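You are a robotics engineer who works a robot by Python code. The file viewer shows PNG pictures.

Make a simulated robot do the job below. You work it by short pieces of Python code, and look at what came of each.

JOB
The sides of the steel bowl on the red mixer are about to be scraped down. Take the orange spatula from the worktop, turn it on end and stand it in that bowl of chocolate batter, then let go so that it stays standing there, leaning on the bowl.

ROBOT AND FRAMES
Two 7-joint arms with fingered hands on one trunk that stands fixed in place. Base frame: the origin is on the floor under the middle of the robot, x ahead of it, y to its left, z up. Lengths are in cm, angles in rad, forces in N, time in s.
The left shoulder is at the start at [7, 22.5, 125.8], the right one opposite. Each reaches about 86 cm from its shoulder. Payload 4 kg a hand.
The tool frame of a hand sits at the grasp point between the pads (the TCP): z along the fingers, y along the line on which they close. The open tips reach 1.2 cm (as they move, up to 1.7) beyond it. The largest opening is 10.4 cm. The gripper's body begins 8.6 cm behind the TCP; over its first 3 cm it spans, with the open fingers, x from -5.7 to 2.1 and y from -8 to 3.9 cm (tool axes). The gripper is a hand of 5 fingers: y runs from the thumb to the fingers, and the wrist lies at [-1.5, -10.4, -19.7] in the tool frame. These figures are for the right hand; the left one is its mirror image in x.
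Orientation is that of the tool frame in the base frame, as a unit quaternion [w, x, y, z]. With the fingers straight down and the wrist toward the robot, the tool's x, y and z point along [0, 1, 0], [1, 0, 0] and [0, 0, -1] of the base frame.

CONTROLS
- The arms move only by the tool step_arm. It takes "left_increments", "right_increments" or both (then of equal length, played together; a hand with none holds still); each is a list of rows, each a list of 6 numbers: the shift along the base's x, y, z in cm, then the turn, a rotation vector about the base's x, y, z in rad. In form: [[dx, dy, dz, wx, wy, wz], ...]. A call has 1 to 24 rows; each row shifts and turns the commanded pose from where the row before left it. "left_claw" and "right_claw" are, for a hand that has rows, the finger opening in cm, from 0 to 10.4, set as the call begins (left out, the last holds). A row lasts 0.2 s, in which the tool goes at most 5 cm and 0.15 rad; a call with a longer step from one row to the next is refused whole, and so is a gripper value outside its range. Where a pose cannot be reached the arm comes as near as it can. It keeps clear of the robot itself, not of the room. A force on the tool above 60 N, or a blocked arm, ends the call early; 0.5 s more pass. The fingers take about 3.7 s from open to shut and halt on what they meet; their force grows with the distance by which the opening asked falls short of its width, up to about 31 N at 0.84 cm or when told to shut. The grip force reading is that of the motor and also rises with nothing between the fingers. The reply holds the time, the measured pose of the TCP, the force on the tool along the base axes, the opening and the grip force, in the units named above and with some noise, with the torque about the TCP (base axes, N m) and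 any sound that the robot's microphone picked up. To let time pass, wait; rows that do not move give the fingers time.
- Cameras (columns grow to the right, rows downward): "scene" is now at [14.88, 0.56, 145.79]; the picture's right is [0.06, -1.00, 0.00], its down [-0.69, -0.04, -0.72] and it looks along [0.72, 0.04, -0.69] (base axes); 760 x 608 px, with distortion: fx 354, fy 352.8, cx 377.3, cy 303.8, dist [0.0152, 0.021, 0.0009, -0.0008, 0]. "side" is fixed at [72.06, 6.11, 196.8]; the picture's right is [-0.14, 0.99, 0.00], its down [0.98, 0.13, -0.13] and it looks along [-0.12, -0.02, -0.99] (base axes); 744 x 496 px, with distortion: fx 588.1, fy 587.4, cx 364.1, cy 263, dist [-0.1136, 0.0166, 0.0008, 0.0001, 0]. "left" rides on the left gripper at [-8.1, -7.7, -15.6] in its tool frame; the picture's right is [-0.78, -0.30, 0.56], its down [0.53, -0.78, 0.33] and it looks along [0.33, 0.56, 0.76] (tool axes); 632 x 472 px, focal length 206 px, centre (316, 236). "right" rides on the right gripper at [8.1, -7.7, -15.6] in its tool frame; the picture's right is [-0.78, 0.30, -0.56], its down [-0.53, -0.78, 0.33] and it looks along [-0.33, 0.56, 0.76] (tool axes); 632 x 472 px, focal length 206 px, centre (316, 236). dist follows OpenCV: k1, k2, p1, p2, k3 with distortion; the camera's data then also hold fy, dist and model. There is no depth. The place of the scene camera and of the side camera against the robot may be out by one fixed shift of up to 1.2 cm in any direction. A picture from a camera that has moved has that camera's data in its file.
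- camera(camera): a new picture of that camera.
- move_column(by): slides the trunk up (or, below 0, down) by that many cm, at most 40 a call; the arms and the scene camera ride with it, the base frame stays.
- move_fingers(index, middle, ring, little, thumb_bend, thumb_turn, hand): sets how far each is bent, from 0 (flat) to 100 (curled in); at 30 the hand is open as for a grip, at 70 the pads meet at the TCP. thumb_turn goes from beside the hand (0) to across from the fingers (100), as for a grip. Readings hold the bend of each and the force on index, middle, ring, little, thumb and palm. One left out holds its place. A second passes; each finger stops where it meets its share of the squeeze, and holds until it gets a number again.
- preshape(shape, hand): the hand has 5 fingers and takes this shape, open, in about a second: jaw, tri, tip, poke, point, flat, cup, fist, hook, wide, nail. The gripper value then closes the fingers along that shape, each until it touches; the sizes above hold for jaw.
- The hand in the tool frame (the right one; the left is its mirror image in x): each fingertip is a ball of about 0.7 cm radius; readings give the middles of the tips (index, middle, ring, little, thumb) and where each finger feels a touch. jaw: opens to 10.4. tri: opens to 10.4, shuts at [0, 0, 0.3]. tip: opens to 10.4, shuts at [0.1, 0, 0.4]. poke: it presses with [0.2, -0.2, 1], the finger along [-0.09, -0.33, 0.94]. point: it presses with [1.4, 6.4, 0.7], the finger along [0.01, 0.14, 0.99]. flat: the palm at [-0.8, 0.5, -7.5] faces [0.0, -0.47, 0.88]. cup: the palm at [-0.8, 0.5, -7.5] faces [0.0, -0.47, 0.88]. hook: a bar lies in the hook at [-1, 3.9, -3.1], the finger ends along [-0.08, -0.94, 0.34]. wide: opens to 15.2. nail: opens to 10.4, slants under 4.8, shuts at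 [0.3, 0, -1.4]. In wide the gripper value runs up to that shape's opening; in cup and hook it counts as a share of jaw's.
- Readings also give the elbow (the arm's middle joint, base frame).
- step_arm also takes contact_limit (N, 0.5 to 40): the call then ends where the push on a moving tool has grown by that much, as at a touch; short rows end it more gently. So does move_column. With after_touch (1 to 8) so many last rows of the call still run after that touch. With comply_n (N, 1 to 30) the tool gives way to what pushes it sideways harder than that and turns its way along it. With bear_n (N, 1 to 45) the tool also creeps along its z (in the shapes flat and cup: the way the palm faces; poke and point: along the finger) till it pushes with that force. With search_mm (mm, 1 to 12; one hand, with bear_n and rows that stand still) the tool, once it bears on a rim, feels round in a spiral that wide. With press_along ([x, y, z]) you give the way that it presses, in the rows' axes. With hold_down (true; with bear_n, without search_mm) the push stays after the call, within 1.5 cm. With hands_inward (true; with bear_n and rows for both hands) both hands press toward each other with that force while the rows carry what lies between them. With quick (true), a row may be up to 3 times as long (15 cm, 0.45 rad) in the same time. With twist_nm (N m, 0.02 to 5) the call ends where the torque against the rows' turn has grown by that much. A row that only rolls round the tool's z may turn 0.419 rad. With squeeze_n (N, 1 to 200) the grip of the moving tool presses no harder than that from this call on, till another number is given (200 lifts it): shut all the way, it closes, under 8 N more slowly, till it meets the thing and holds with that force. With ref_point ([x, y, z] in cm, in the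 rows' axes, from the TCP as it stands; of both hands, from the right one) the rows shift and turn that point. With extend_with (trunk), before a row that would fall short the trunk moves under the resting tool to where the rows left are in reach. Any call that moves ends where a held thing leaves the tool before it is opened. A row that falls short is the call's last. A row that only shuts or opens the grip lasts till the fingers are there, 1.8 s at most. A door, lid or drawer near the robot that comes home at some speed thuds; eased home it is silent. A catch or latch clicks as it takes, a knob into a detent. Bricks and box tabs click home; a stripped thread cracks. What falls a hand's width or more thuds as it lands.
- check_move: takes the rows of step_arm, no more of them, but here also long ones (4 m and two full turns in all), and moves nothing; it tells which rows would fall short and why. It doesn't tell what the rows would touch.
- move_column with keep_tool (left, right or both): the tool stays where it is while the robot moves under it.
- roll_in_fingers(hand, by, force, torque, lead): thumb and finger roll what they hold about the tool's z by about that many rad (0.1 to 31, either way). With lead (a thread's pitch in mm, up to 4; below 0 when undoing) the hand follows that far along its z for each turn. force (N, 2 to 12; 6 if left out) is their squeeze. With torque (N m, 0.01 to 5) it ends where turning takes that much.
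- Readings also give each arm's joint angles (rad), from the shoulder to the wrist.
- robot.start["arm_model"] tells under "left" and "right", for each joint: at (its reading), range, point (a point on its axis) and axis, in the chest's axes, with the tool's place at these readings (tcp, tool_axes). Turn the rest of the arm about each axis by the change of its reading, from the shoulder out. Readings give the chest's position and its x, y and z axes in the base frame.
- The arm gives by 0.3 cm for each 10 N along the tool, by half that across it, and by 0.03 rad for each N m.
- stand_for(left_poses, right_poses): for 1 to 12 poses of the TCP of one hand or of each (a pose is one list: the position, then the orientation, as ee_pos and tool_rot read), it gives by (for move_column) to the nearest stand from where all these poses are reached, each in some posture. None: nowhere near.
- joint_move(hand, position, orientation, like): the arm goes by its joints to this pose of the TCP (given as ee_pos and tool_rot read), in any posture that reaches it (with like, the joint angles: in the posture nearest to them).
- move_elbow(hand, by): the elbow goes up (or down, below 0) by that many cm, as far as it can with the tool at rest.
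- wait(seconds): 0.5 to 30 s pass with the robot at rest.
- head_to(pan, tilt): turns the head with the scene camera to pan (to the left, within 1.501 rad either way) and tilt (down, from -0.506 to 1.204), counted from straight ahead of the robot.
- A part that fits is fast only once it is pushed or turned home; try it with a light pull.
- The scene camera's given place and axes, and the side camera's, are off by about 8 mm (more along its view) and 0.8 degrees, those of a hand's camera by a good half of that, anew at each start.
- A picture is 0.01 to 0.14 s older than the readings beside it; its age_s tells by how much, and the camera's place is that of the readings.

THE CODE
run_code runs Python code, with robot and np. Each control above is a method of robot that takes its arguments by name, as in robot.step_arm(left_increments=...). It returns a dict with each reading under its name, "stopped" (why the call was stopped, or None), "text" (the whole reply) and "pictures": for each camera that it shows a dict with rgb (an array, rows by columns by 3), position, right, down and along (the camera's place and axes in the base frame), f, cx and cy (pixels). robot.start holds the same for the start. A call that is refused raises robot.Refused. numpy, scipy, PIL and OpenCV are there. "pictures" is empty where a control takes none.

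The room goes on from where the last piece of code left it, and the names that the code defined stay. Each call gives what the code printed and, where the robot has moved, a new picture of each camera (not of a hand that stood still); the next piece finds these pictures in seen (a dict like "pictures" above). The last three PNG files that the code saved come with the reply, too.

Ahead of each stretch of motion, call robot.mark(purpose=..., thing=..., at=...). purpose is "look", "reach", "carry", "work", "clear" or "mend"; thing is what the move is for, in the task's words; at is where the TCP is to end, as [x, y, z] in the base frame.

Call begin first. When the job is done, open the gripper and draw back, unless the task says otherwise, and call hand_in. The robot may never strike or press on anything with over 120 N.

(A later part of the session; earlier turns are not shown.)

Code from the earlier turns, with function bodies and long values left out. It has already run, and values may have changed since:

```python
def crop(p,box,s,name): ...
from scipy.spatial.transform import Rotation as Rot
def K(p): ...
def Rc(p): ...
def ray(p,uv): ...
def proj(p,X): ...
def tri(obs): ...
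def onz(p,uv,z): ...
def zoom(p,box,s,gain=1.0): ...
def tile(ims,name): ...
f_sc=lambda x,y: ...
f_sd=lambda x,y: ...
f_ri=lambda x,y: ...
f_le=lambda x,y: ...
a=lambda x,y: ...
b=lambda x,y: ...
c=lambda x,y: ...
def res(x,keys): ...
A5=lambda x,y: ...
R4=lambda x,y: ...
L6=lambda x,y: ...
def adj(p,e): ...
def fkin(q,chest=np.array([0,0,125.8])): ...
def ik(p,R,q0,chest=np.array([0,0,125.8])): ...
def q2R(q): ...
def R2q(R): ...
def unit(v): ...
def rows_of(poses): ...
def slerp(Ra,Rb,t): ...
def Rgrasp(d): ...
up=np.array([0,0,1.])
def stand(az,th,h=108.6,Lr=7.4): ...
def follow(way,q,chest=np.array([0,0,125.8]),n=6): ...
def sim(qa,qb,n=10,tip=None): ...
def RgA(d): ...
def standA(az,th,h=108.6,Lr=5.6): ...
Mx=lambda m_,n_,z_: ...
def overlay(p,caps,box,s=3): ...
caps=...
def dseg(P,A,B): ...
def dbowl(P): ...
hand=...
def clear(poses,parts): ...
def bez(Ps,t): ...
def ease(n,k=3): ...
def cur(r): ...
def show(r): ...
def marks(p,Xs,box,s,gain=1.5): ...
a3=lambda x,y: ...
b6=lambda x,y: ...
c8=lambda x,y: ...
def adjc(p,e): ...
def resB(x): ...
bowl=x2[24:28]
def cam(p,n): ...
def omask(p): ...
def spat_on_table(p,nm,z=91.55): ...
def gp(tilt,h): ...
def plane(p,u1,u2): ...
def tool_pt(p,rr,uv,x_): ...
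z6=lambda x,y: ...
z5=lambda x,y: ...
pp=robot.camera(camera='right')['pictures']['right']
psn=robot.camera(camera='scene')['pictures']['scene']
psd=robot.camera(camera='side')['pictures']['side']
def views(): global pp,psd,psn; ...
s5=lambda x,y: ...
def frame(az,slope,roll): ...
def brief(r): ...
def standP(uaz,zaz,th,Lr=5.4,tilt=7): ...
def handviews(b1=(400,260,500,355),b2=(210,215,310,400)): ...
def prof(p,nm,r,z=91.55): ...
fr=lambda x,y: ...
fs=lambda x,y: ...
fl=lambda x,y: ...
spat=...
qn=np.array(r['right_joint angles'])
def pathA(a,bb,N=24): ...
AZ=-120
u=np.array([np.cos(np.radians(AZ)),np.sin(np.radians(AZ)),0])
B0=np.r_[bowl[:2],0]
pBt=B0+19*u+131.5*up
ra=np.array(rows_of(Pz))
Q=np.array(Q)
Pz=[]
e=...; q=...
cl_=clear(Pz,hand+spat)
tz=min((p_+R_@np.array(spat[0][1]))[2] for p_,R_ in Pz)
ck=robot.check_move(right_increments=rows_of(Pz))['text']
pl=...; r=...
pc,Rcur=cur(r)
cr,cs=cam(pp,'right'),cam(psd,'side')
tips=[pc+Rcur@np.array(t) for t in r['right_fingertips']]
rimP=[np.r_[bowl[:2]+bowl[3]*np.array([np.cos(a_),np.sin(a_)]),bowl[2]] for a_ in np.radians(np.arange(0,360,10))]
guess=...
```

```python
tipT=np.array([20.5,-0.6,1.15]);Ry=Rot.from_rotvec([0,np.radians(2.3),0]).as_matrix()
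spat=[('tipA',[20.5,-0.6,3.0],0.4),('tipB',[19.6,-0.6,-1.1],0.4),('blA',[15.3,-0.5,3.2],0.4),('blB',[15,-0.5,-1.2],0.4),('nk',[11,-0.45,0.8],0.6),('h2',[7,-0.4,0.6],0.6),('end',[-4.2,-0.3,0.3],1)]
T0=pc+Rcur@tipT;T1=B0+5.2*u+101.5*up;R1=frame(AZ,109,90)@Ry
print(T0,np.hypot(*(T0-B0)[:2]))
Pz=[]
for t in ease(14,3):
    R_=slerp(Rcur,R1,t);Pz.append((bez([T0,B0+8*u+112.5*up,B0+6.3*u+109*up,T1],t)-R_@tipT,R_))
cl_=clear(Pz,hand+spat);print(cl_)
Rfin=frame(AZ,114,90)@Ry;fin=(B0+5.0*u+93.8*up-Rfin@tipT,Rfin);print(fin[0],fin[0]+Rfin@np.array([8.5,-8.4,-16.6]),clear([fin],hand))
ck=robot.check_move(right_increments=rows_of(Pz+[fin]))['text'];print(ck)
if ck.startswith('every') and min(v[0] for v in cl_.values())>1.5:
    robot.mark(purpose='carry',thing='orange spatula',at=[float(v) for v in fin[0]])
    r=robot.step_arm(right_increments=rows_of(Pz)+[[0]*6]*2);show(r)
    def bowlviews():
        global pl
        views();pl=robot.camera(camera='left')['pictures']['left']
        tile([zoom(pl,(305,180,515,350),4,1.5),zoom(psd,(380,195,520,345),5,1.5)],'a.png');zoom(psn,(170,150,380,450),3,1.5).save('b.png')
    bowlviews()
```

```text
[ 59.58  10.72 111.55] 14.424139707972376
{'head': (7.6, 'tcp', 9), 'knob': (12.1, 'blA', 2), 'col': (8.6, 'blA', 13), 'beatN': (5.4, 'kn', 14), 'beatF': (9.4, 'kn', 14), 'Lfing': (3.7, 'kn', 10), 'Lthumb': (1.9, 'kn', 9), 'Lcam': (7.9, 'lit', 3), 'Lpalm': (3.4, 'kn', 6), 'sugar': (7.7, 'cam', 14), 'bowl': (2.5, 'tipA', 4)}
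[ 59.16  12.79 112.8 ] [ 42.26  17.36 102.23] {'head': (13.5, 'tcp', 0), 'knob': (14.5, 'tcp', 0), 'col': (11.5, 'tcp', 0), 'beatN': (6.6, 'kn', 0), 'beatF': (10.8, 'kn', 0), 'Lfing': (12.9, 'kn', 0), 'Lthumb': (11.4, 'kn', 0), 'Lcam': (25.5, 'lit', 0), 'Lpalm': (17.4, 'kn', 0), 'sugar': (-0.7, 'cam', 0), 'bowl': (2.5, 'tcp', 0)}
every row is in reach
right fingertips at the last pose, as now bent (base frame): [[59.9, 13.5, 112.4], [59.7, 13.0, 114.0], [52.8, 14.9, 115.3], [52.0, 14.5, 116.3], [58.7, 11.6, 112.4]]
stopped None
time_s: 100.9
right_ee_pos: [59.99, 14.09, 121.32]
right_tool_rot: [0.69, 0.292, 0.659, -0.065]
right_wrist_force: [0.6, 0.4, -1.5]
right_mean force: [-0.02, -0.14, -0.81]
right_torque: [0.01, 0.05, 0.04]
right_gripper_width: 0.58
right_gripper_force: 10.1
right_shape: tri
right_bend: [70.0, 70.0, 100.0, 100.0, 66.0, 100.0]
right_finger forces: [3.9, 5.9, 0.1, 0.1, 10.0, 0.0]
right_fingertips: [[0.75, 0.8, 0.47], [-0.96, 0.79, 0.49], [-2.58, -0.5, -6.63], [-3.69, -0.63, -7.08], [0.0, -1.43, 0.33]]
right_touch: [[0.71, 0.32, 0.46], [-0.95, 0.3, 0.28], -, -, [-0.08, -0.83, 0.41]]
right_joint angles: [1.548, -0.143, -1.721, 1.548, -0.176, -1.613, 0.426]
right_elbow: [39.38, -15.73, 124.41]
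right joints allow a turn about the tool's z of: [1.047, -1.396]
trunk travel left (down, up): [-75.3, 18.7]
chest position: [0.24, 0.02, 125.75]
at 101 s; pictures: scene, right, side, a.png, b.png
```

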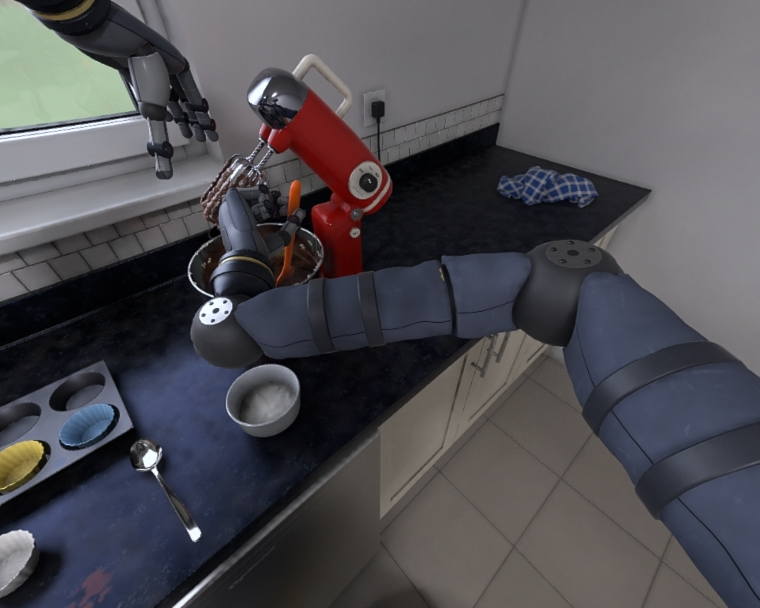

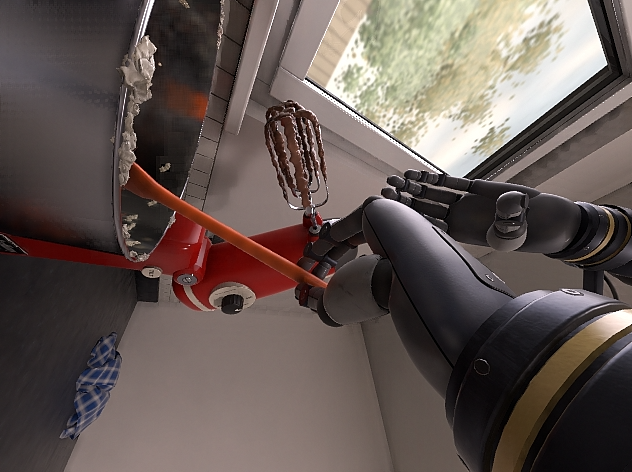

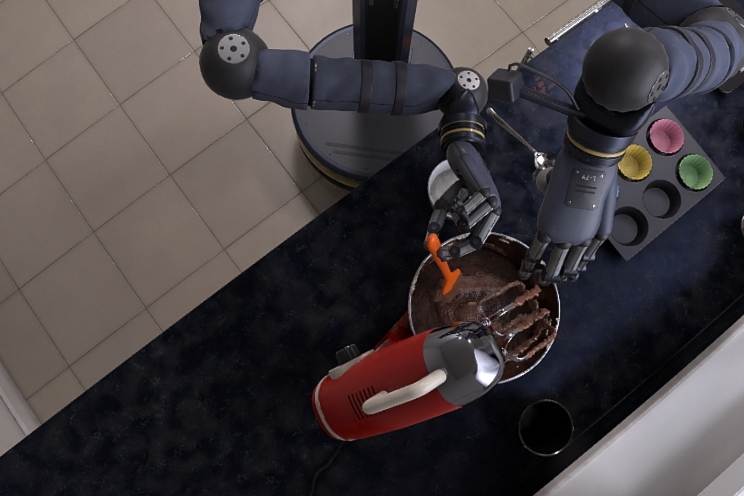

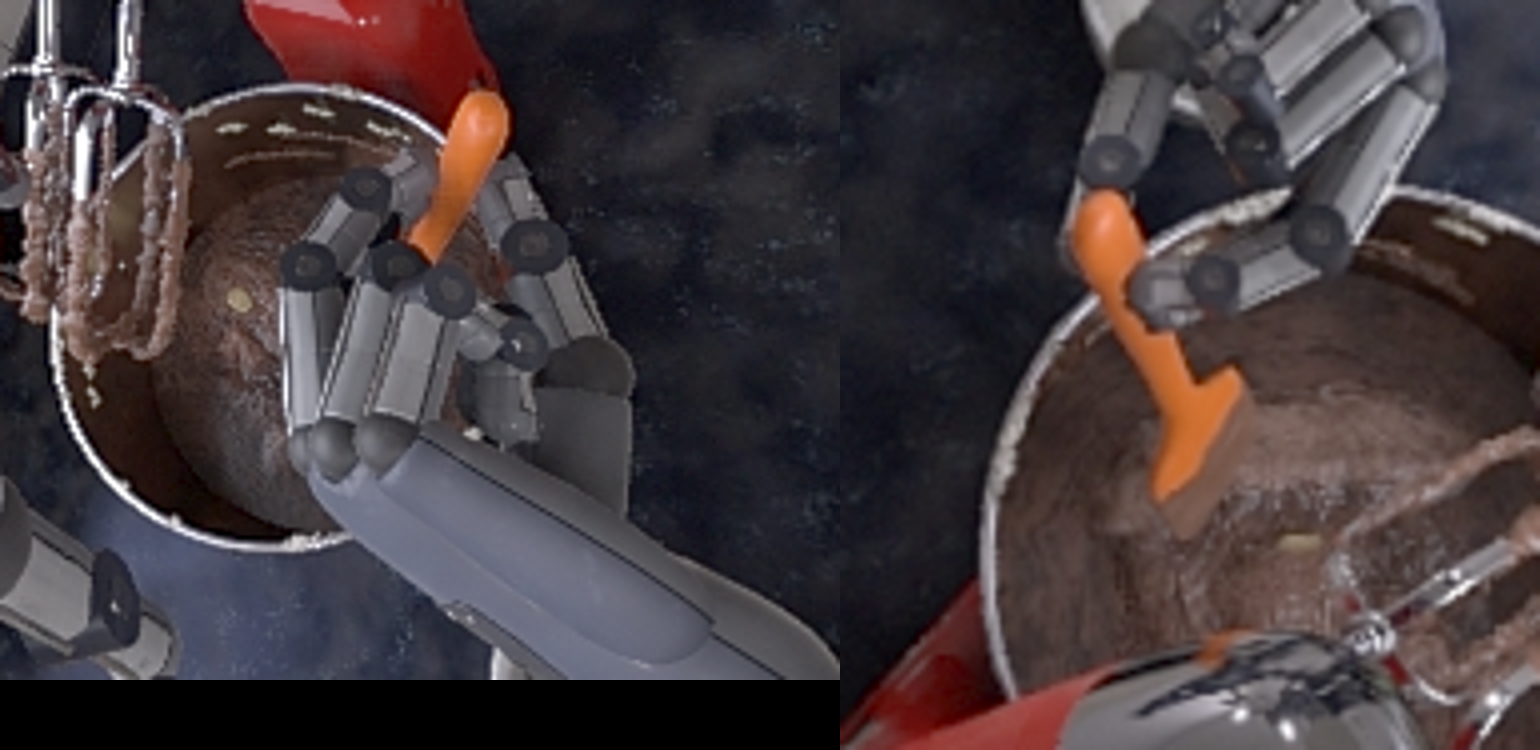

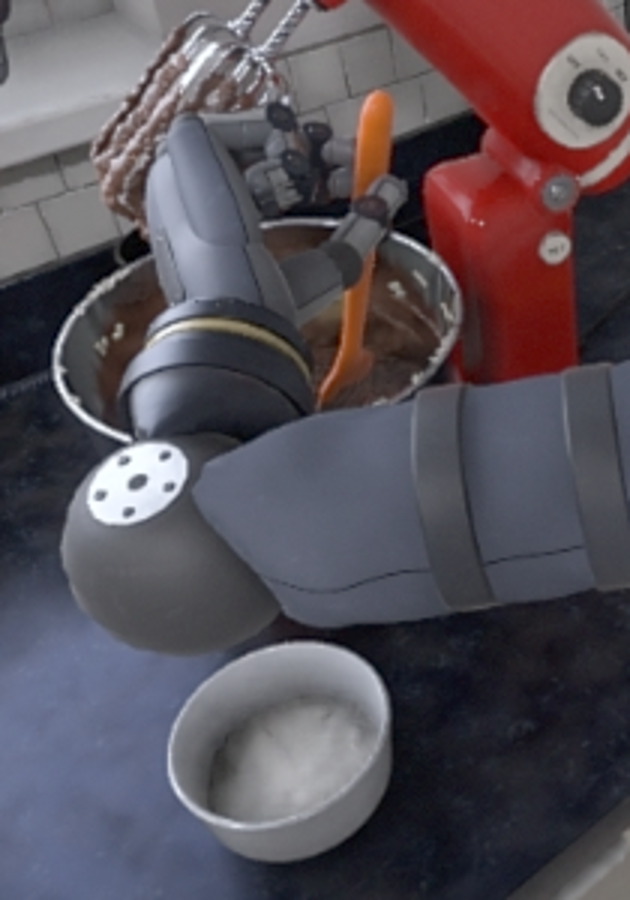

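```python
P10r=pp
rows=[[0,0,-z_,0,0,0] for z_ in [0.5]*4+[0.4]*7+[0.3]*12]
r=robot.step_arm(right_increments=rows,contact_limit=2.0);show(r)
pc,Rcur=cur(r);T=pc+Rcur@tipT;print('tip',T,np.hypot(*(T-B0)[:2]),'cam',pc+Rcur@np.array([8.5,-8.4,-16.6]))
bowlviews()
tile([zoom(P10r,(100,130,360,340),3,1.5),zoom(pp,(100,130,360,340),3,1.5)],'c.png')
```

```text
stopped stopped in row 19 (right hand): the force on the tool changed by as much as was asked; the commanded pose now lies on the row's line, as far along as the tool got
time_s: 105.1
right_ee_pos: [59.9, 14.2, 114.72]
right_tool_rot: [0.69, 0.292, 0.659, -0.065]
right_wrist_force: [-0.4, 0.2, -0.1]
right_torque: [-0.01, -0.02, 0.0]
right_gripper_width: 0.54
right_gripper_force: 10.0
right_shape: tri
right_bend: [68.0, 70.0, 100.0, 100.0, 66.0, 100.0]
right_finger forces: [4.1, 4.9, 0.0, 0.0, 9.0, 0.1]
right_fingertips: [[1.02, 0.93, 0.37], [-0.96, 0.79, 0.49], [-2.58, -0.5, -6.63], [-3.69, -0.63, -7.08], [0.08, -1.46, 0.29]]
right_touch: [[0.95, 0.4, 0.4], [-0.84, 0.31, 0.31], -, -, [0.04, -0.96, 0.38]]
right_joint angles: [1.243, -0.131, -1.625, 1.494, -0.485, -1.541, 0.323]
right_elbow: [37.48, -16.19, 115.23]
right joints allow a turn about the tool's z of: [0.873, -1.571]
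trunk travel left (down, up): [-75.3, 18.7]
chest position: [0.08, 0.01, 125.77]
stopped in row 19 (right hand): the force on the tool changed by as much as was asked; the commanded pose now lies on the row's line, as far along as the tool got
tip [63.14 19.2  95.06] 5.264904261526444 cam [ 42.49  17.93 104.65]
at 105 s; pictures: scene, right, side, a.png, b.png, c.png
```

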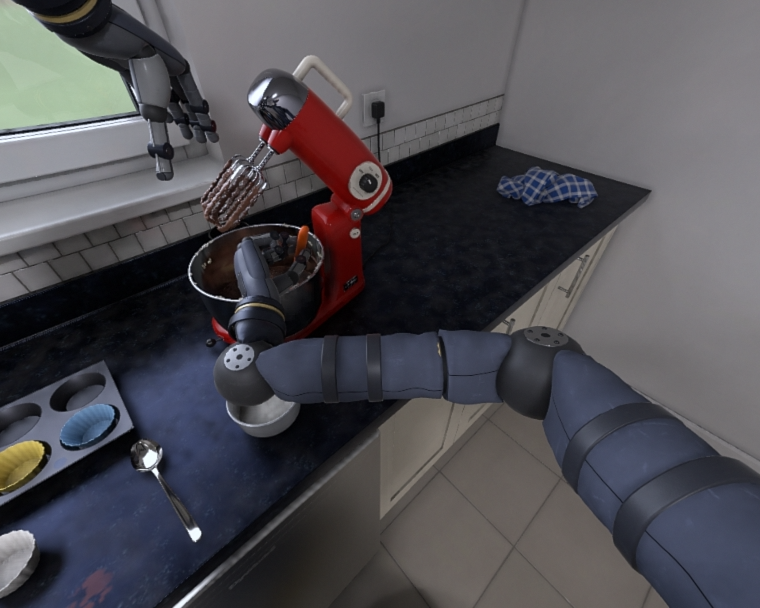

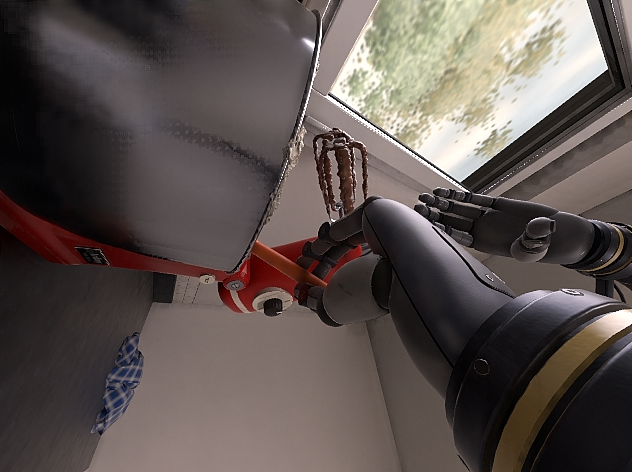

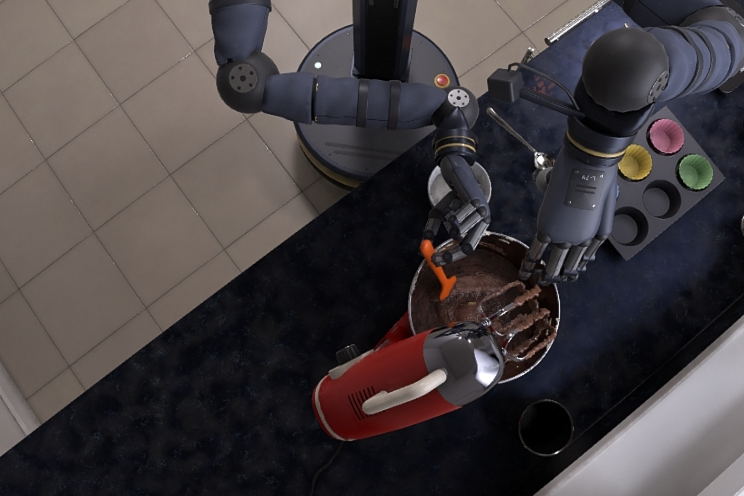

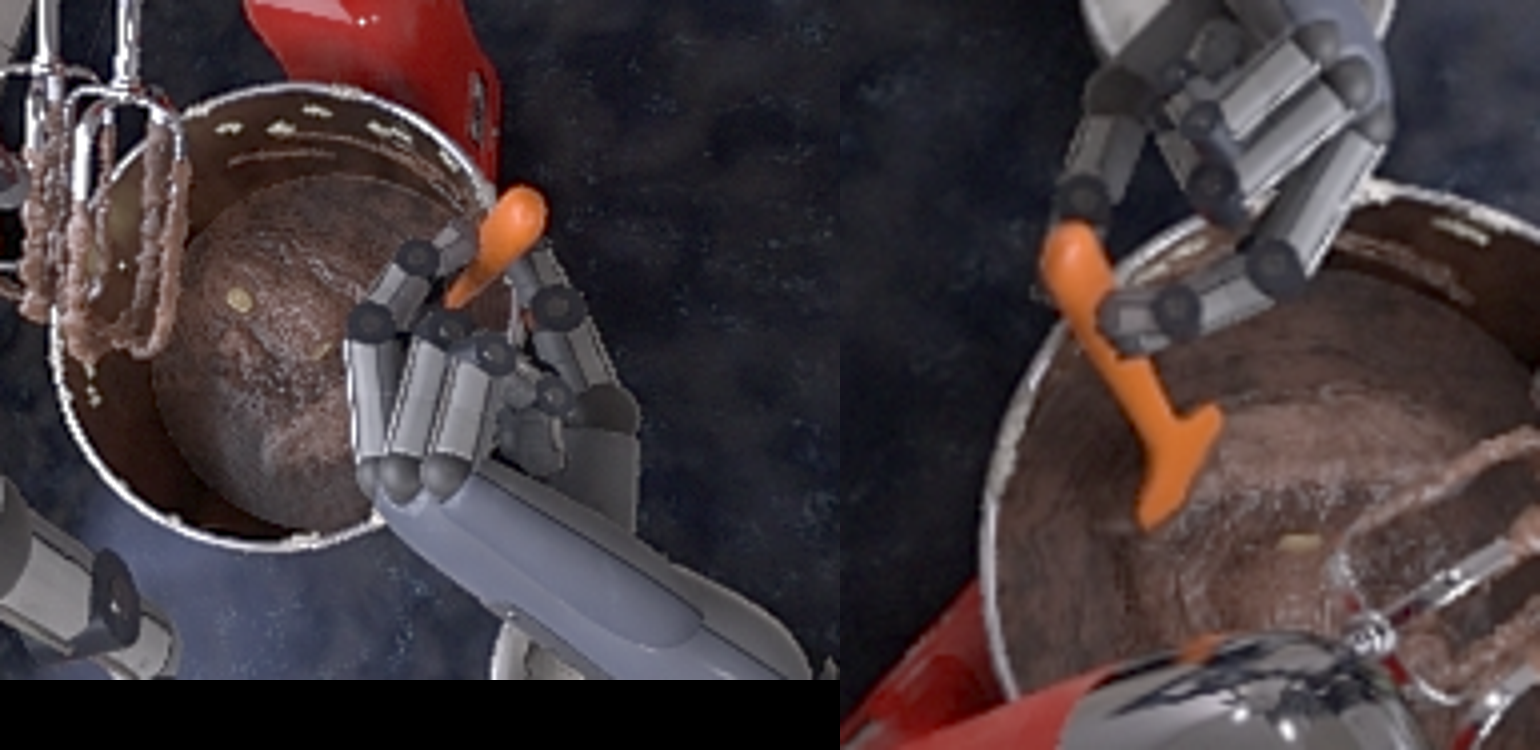

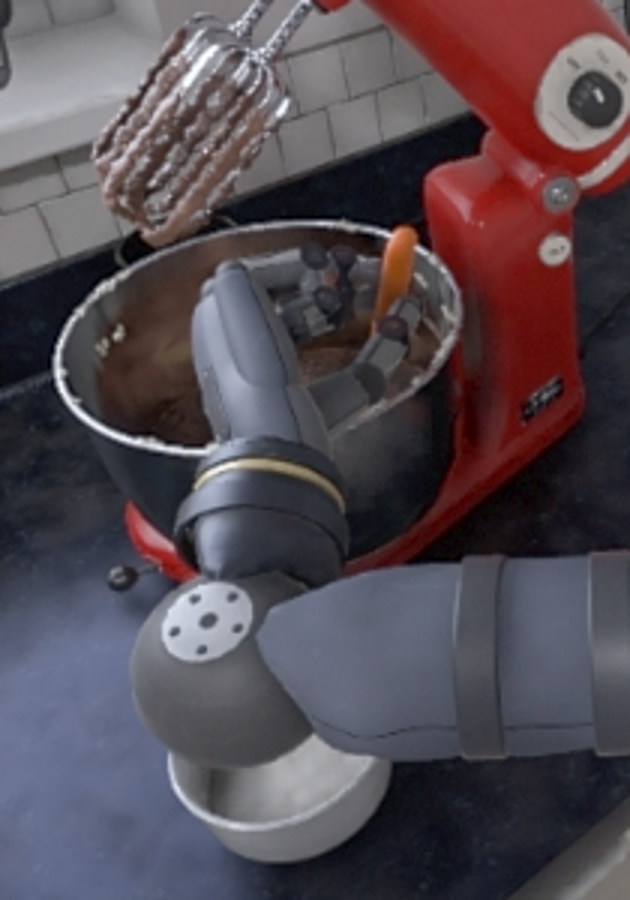

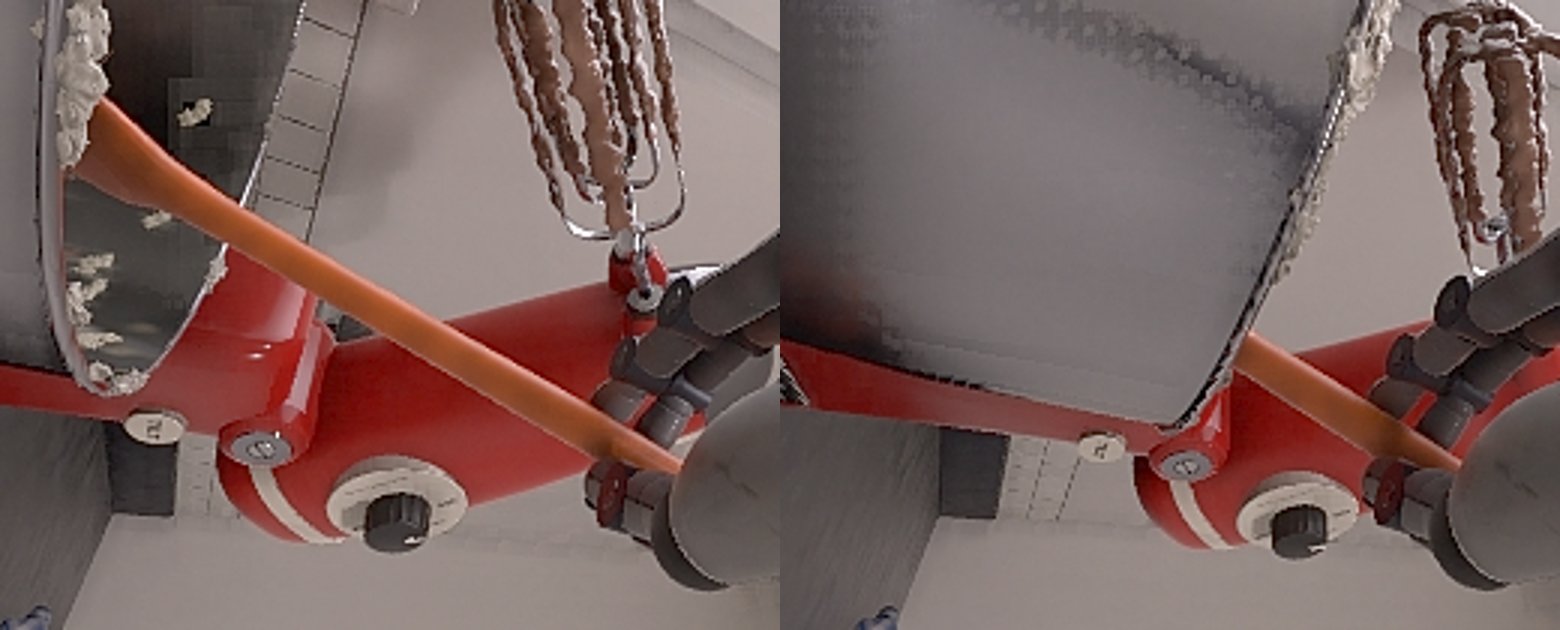

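```python
Tt=T-0.6*u;axr=np.cross(up,u)
poses=[]
for t in ease(9,2):
    Ra=Rot.from_rotvec(axr*np.radians(5.4)*t).as_matrix();poses.append((Tt+Ra@(pc-Tt),Ra@Rcur))
robot.mark(purpose='carry',thing='orange spatula',at=[float(v) for v in poses[-1][0]])
P11r=pp
r=robot.step_arm(right_increments=rows_of(poses)+[[0]*6]*3,contact_limit=2.0);show(r)
pc,Rcur=cur(r);print('cam',pc+Rcur@np.array([8.5,-8.4,-16.6]))
bowlviews()
tile([zoom(P11r,(200,180,360,340),5,1.5),zoom(pp,(200,180,360,340),5,1.5)],'c.png')
```

```text
stopped None
time_s: 107.7
right_ee_pos: [59.02, 12.65, 113.93]
right_tool_rot: [0.693, 0.322, 0.644, -0.03]
right_wrist_force: [-0.1, 0.3, -0.5]
right_mean force: [-0.09, 0.25, -0.57]
right_torque: [-0.02, 0.01, -0.01]
right_gripper_width: 0.55
right_gripper_force: 10.0
right_shape: tri
right_bend: [68.0, 70.0, 100.0, 100.0, 66.0, 100.0]
right_finger forces: [4.1, 5.2, 0.1, 0.0, 9.5, 0.0]
right_fingertips: [[0.9, 0.83, 0.34], [-0.96, 0.79, 0.49], [-2.58, -0.5, -6.63], [-3.69, -0.63, -7.08], [0.04, -1.37, 0.26]]
right_touch: [[0.9, 0.35, 0.37], [-0.91, 0.3, 0.4], -, -, [-0.02, -0.84, 0.38]]
right_joint angles: [1.159, -0.086, -1.597, 1.546, -0.627, -1.546, 0.368]
right_elbow: [37.02, -17.54, 112.48]
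right joints allow a turn about the tool's z of: [0.873, -1.745]
trunk travel left (down, up): [-75.3, 18.7]
chest position: [-0.02, -0.0, 125.85]
cam [ 42.11  17.23 103.37]
at 108 s; pictures: scene, right, side, a.png, b.png, c.png
```

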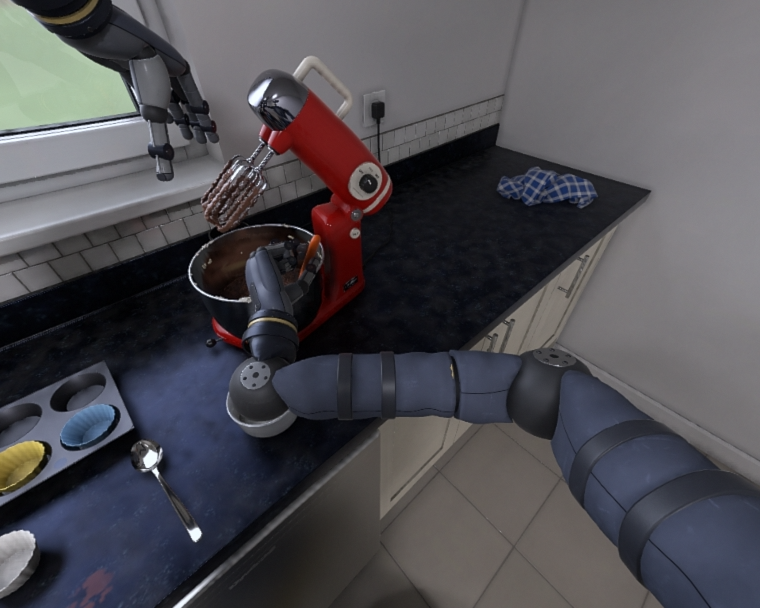

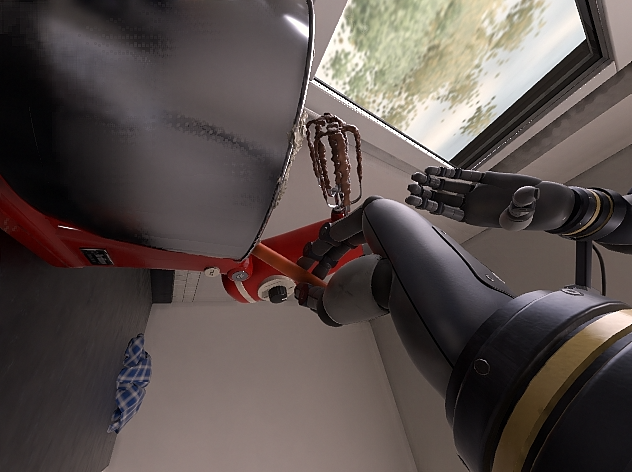

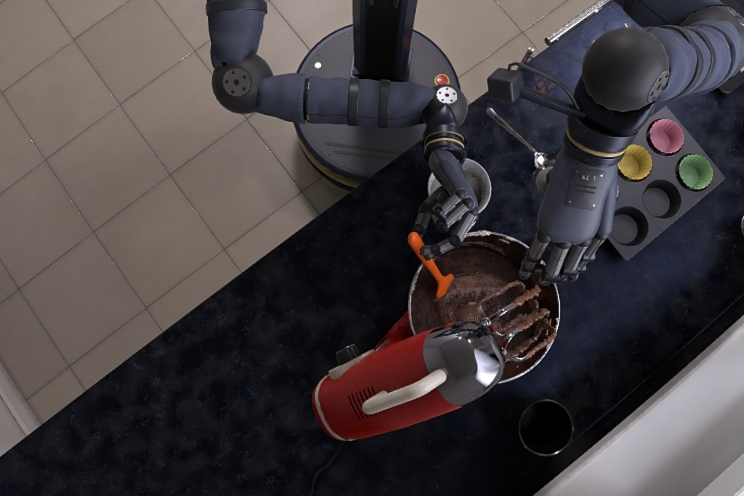

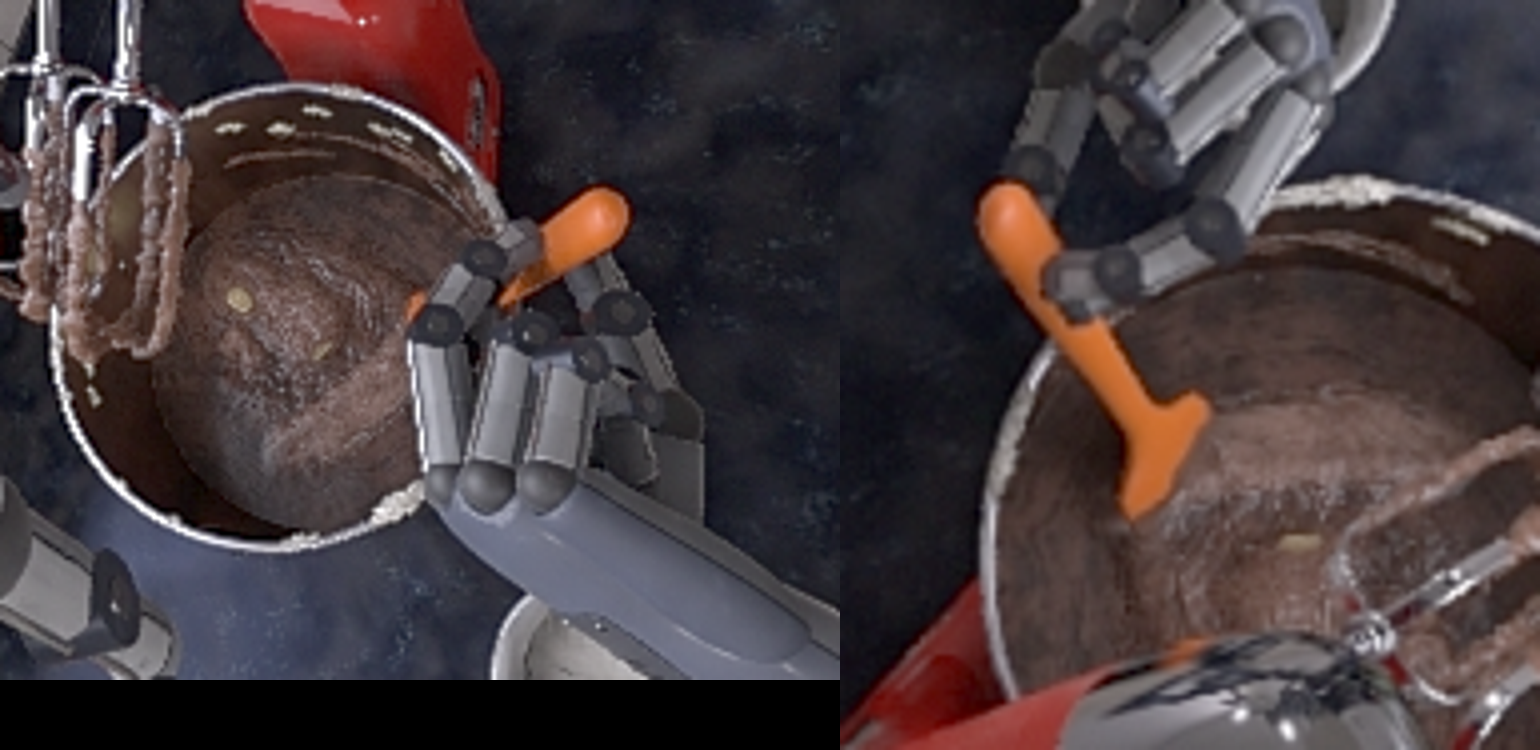

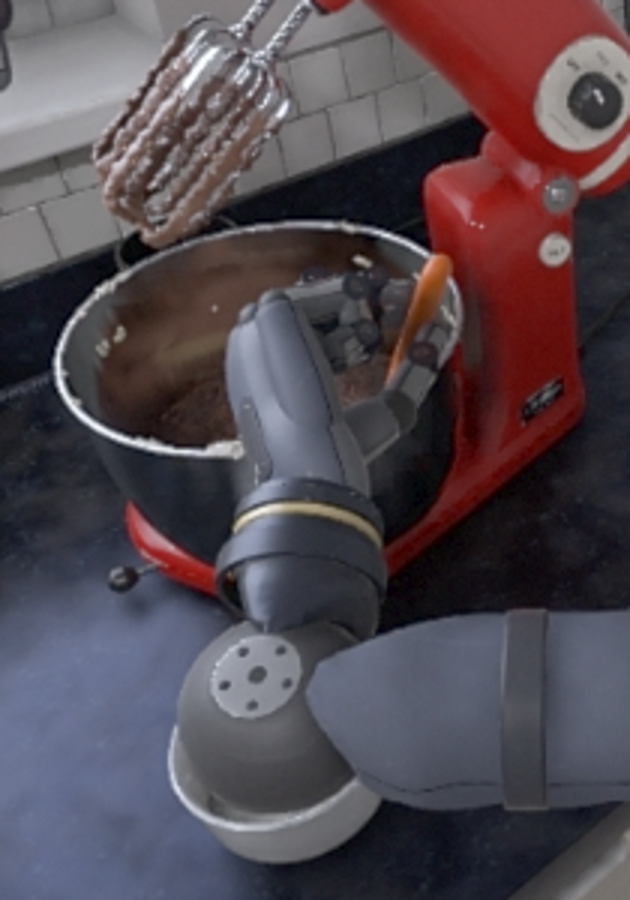

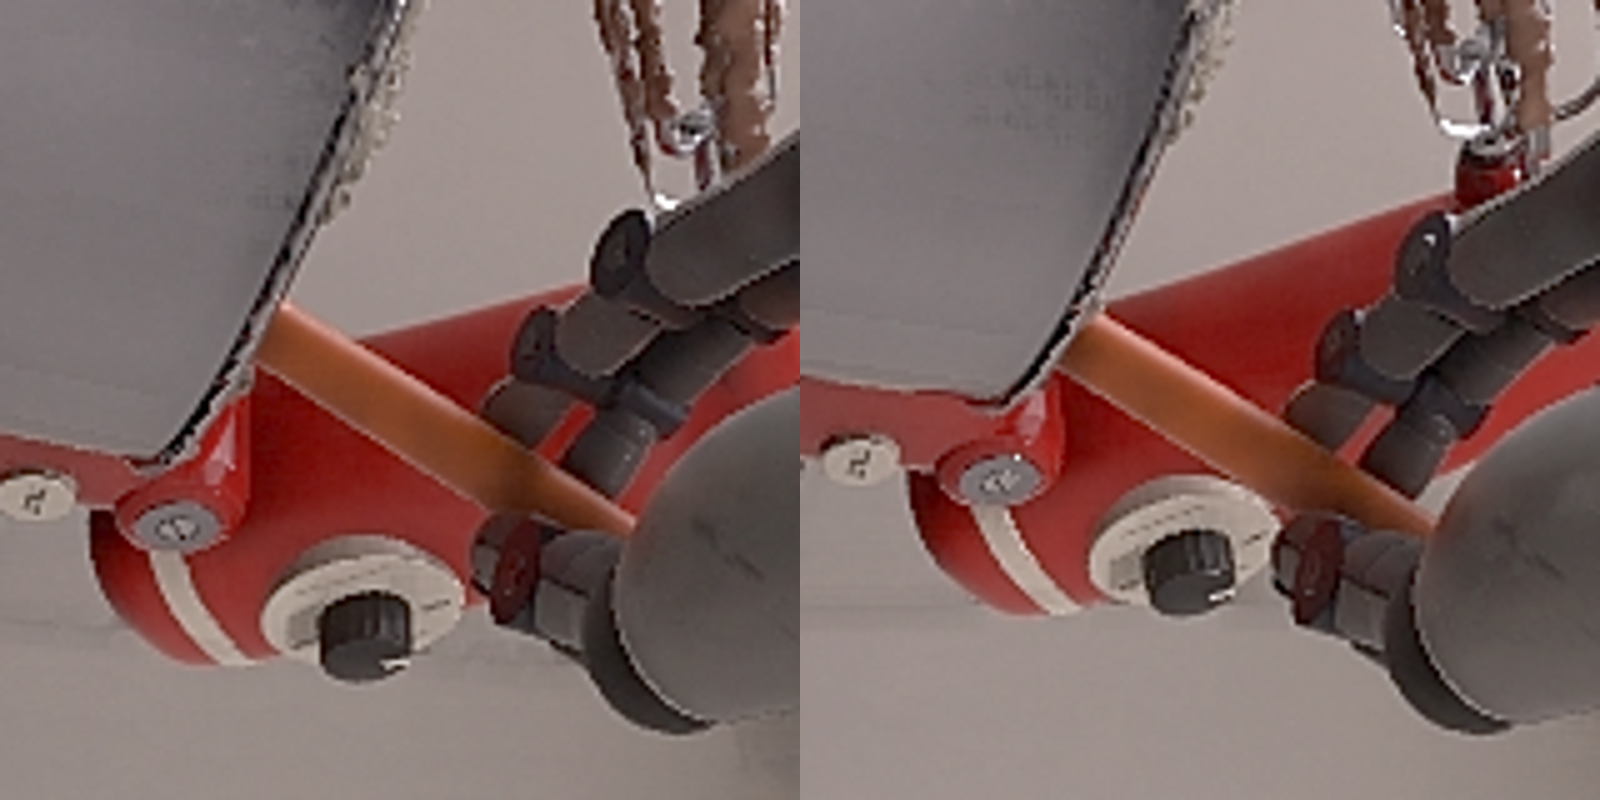

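```python
zf=frame(AZ,114,90)[:,2]
pend=np.array([47.0,-8.0,126.0])
robot.mark(purpose='clear',thing='orange spatula',at=[float(v) for v in pc])
P12r=pp
r=robot.step_arm(right_increments=[[0]*6]*2,right_claw=5.0);show(r)
bowlviews()
tile([zoom(P12r,(200,180,360,340),5,1.5),zoom(pp,(200,180,360,340),5,1.5)],'c.png')
```

```text
stopped None
time_s: 109.5
right_ee_pos: [59.01, 12.66, 113.95]
right_tool_rot: [0.693, 0.322, 0.644, -0.03]
right_wrist_force: [0.5, -0.1, 0.1]
right_mean force: [0.08, -0.05, -0.14]
right_torque: [-0.03, 0.02, -0.02]
right_gripper_width: 4.89
right_gripper_force: 0.1
right_shape: tri
right_bend: [51.0, 51.0, 95.0, 97.0, 53.0, 100.0]
right_finger forces: [0.1, 0.1, 0.0, 0.1, 0.1, 0.0]
right_fingertips: [[0.88, 3.23, 0.37], [-0.91, 3.18, 0.44], [-2.5, -0.69, -5.64], [-3.65, -0.73, -6.14], [-0.02, -3.42, 0.38]]
right_joint angles: [1.159, -0.086, -1.597, 1.546, -0.627, -1.546, 0.368]
right_elbow: [37.02, -17.54, 112.48]
right joints allow a turn about the tool's z of: [0.873, -1.745]
trunk travel left (down, up): [-75.3, 18.7]
chest position: [-0.03, -0.0, 125.85]
at 110 s; pictures: scene, right, side, a.png, b.png, c.png
```

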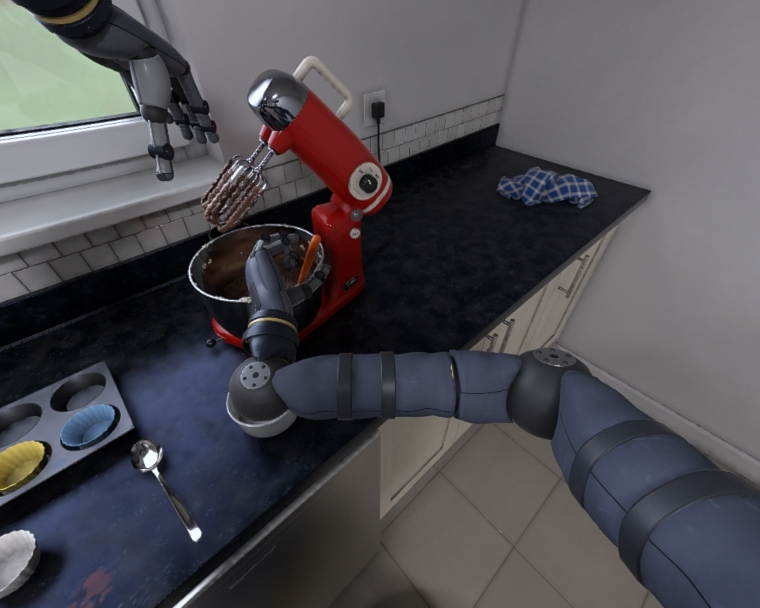

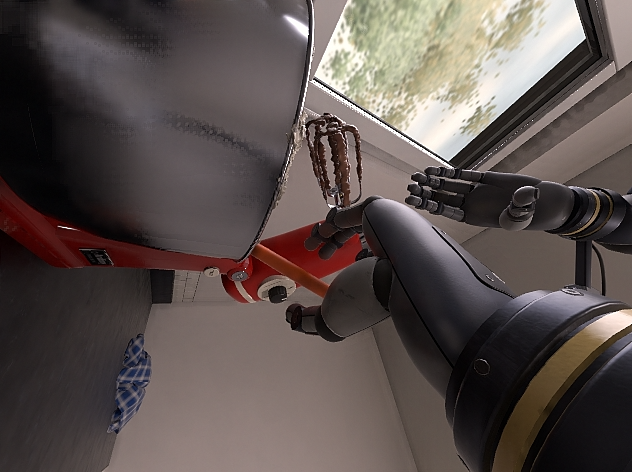

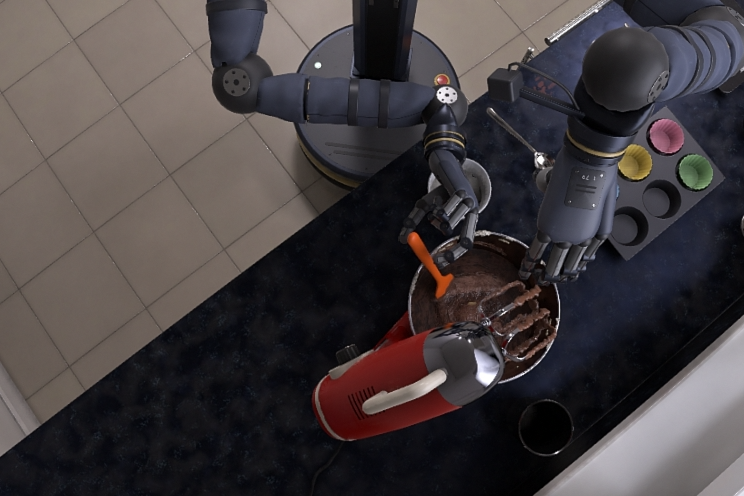

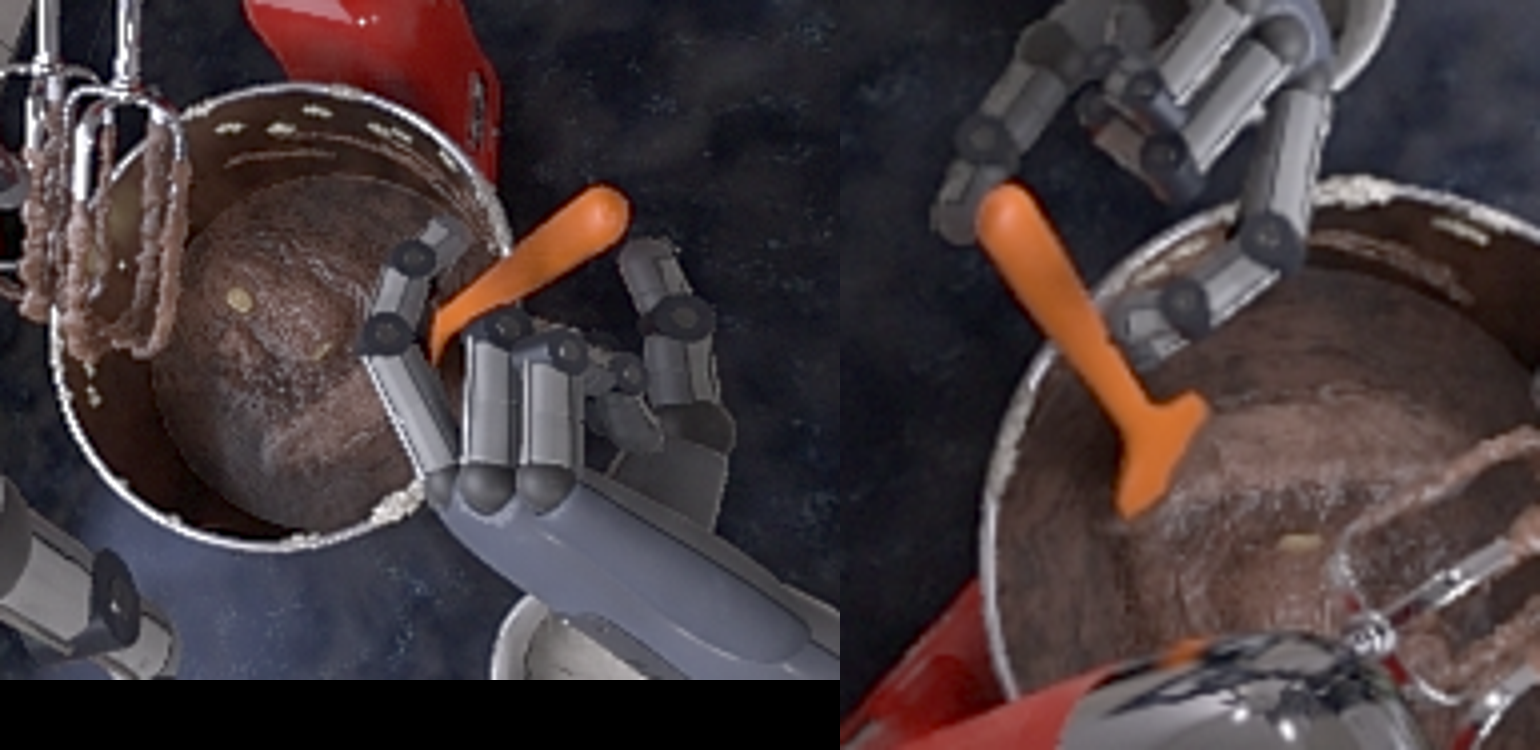

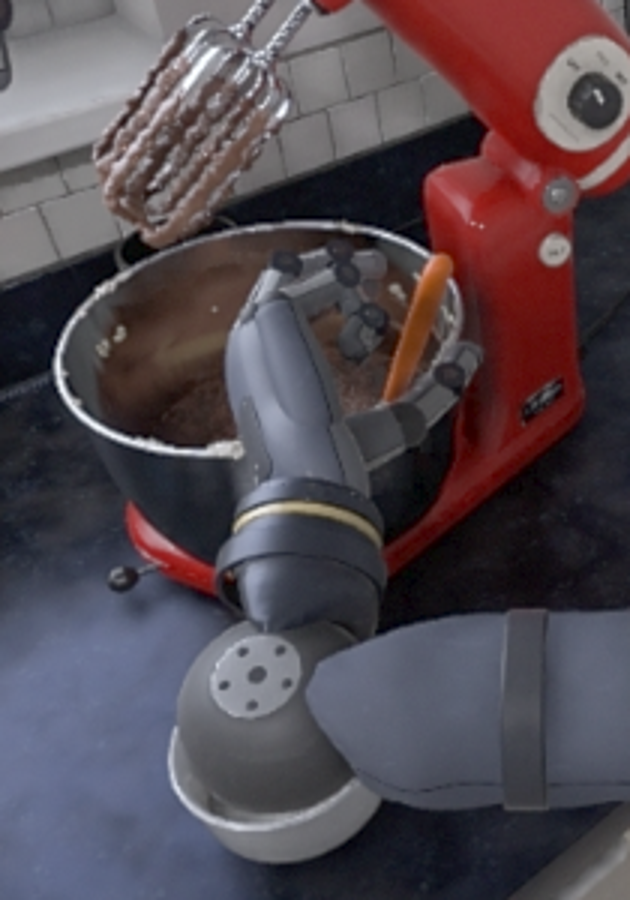

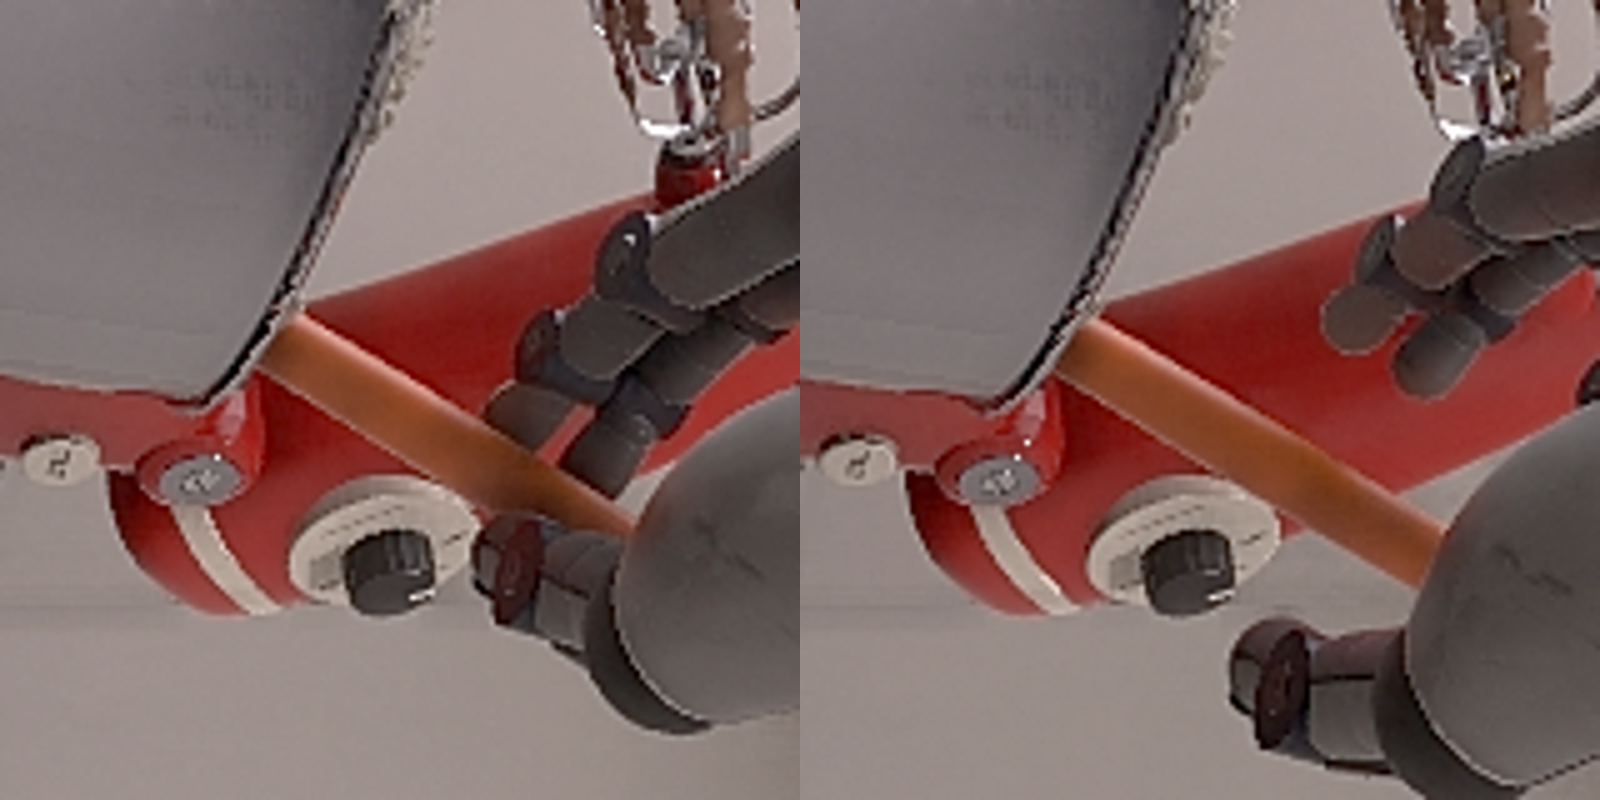

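```python
pc,Rcur=cur(r);Pside_rel=psd;Pleft_rel=pl
caps['spat']=(pc+Rcur@np.array([-4.2,-0.4,0.3]),pc+Rcur@np.array([6,-0.4,0.6]),1.0)
caps['sugar']=(np.array([44.8,19,92.]),np.array([44.8,19,92.1]),7.3)
parts=[('ti',[0.9,3.2,0.4],0.8),('tm',[-0.9,3.2,0.4],0.8),('tt',[0,-3.4,0.4],0.9),('thip',[0,-3.8,-2],1.0),('pip',[0.7,4.6,-3.7],1.0)]+hand[1:]
pend=np.array([46.5,0.0,123.0]);Rend=frame(-98,100,90)
Pz=[(bez([pc,pc-7*zf-1.5*Rcur[:,0],pc-11*zf+3*u+6*up,pend],t),slerp(Rcur,Rend,t**2)) for t in ease(14,3)]
cl_=clear(Pz,parts);print(cl_)
ck=robot.check_move(right_increments=rows_of(Pz))['text'];print(ck)
if ck.startswith('every') and min(v[0] for v in cl_.values())>0.9:
    robot.mark(purpose='clear',thing='orange spatula',at=[float(v) for v in pend])
    r=robot.step_arm(right_increments=rows_of(Pz));show(r)
    bowlviews()
```

```text
{'head': (11.8, 'tm', 0), 'knob': (14.5, 'tm', 0), 'col': (11.6, 'ti', 0), 'beatN': (6.7, 'kn', 0), 'beatF': (10.7, 'pip', 0), 'Lfing': (12.0, 'kn', 0), 'Lthumb': (7.1, 'kn', 6), 'Lcam': (17.9, 'lit', 10), 'Lpalm': (15.3, 'lit', 5), 'sugar': (1.9, 'cam', 0), 'spat': (1.1, 'tt', 0), 'bowl': (5.0, 'kn', 0)}
every row is in reach
right fingertips at the last pose, as now bent (base frame): [[47.3, 3.2, 122.7], [47.3, 2.8, 124.5], [40.8, -0.4, 125.3], [40.1, -0.6, 126.4], [46.4, -3.4, 122.4]]
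stopped None
time_s: 112.8
right_ee_pos: [46.37, 0.03, 122.84]
right_tool_rot: [0.706, 0.11, 0.699, 0.013]
right_wrist_force: [-0.8, 0.9, 0.1]
right_torque: [-0.01, -0.01, 0.01]
right_gripper_width: 4.93
right_gripper_force: 0.1
right_shape: tri
right_bend: [51.0, 51.0, 95.0, 97.0, 53.0, 100.0]
right_finger forces: [0.1, 0.0, 0.1, 0.1, 0.0, 0.1]
right_fingertips: [[0.88, 3.23, 0.37], [-0.91, 3.18, 0.44], [-2.5, -0.69, -5.64], [-3.65, -0.73, -6.14], [-0.02, -3.42, 0.38]]
right_joint angles: [1.255, 0.496, -1.445, 2.508, -0.272, -1.456, -0.052]
right_elbow: [35.71, -36.37, 116.57]
right joints allow a turn about the tool's z of: [2.443, -2.793]
trunk travel left (down, up): [-75.3, 18.7]
chest position: [0.0, 0.03, 125.61]
at 113 s; pictures: scene, right, side, a.png, b.png
```

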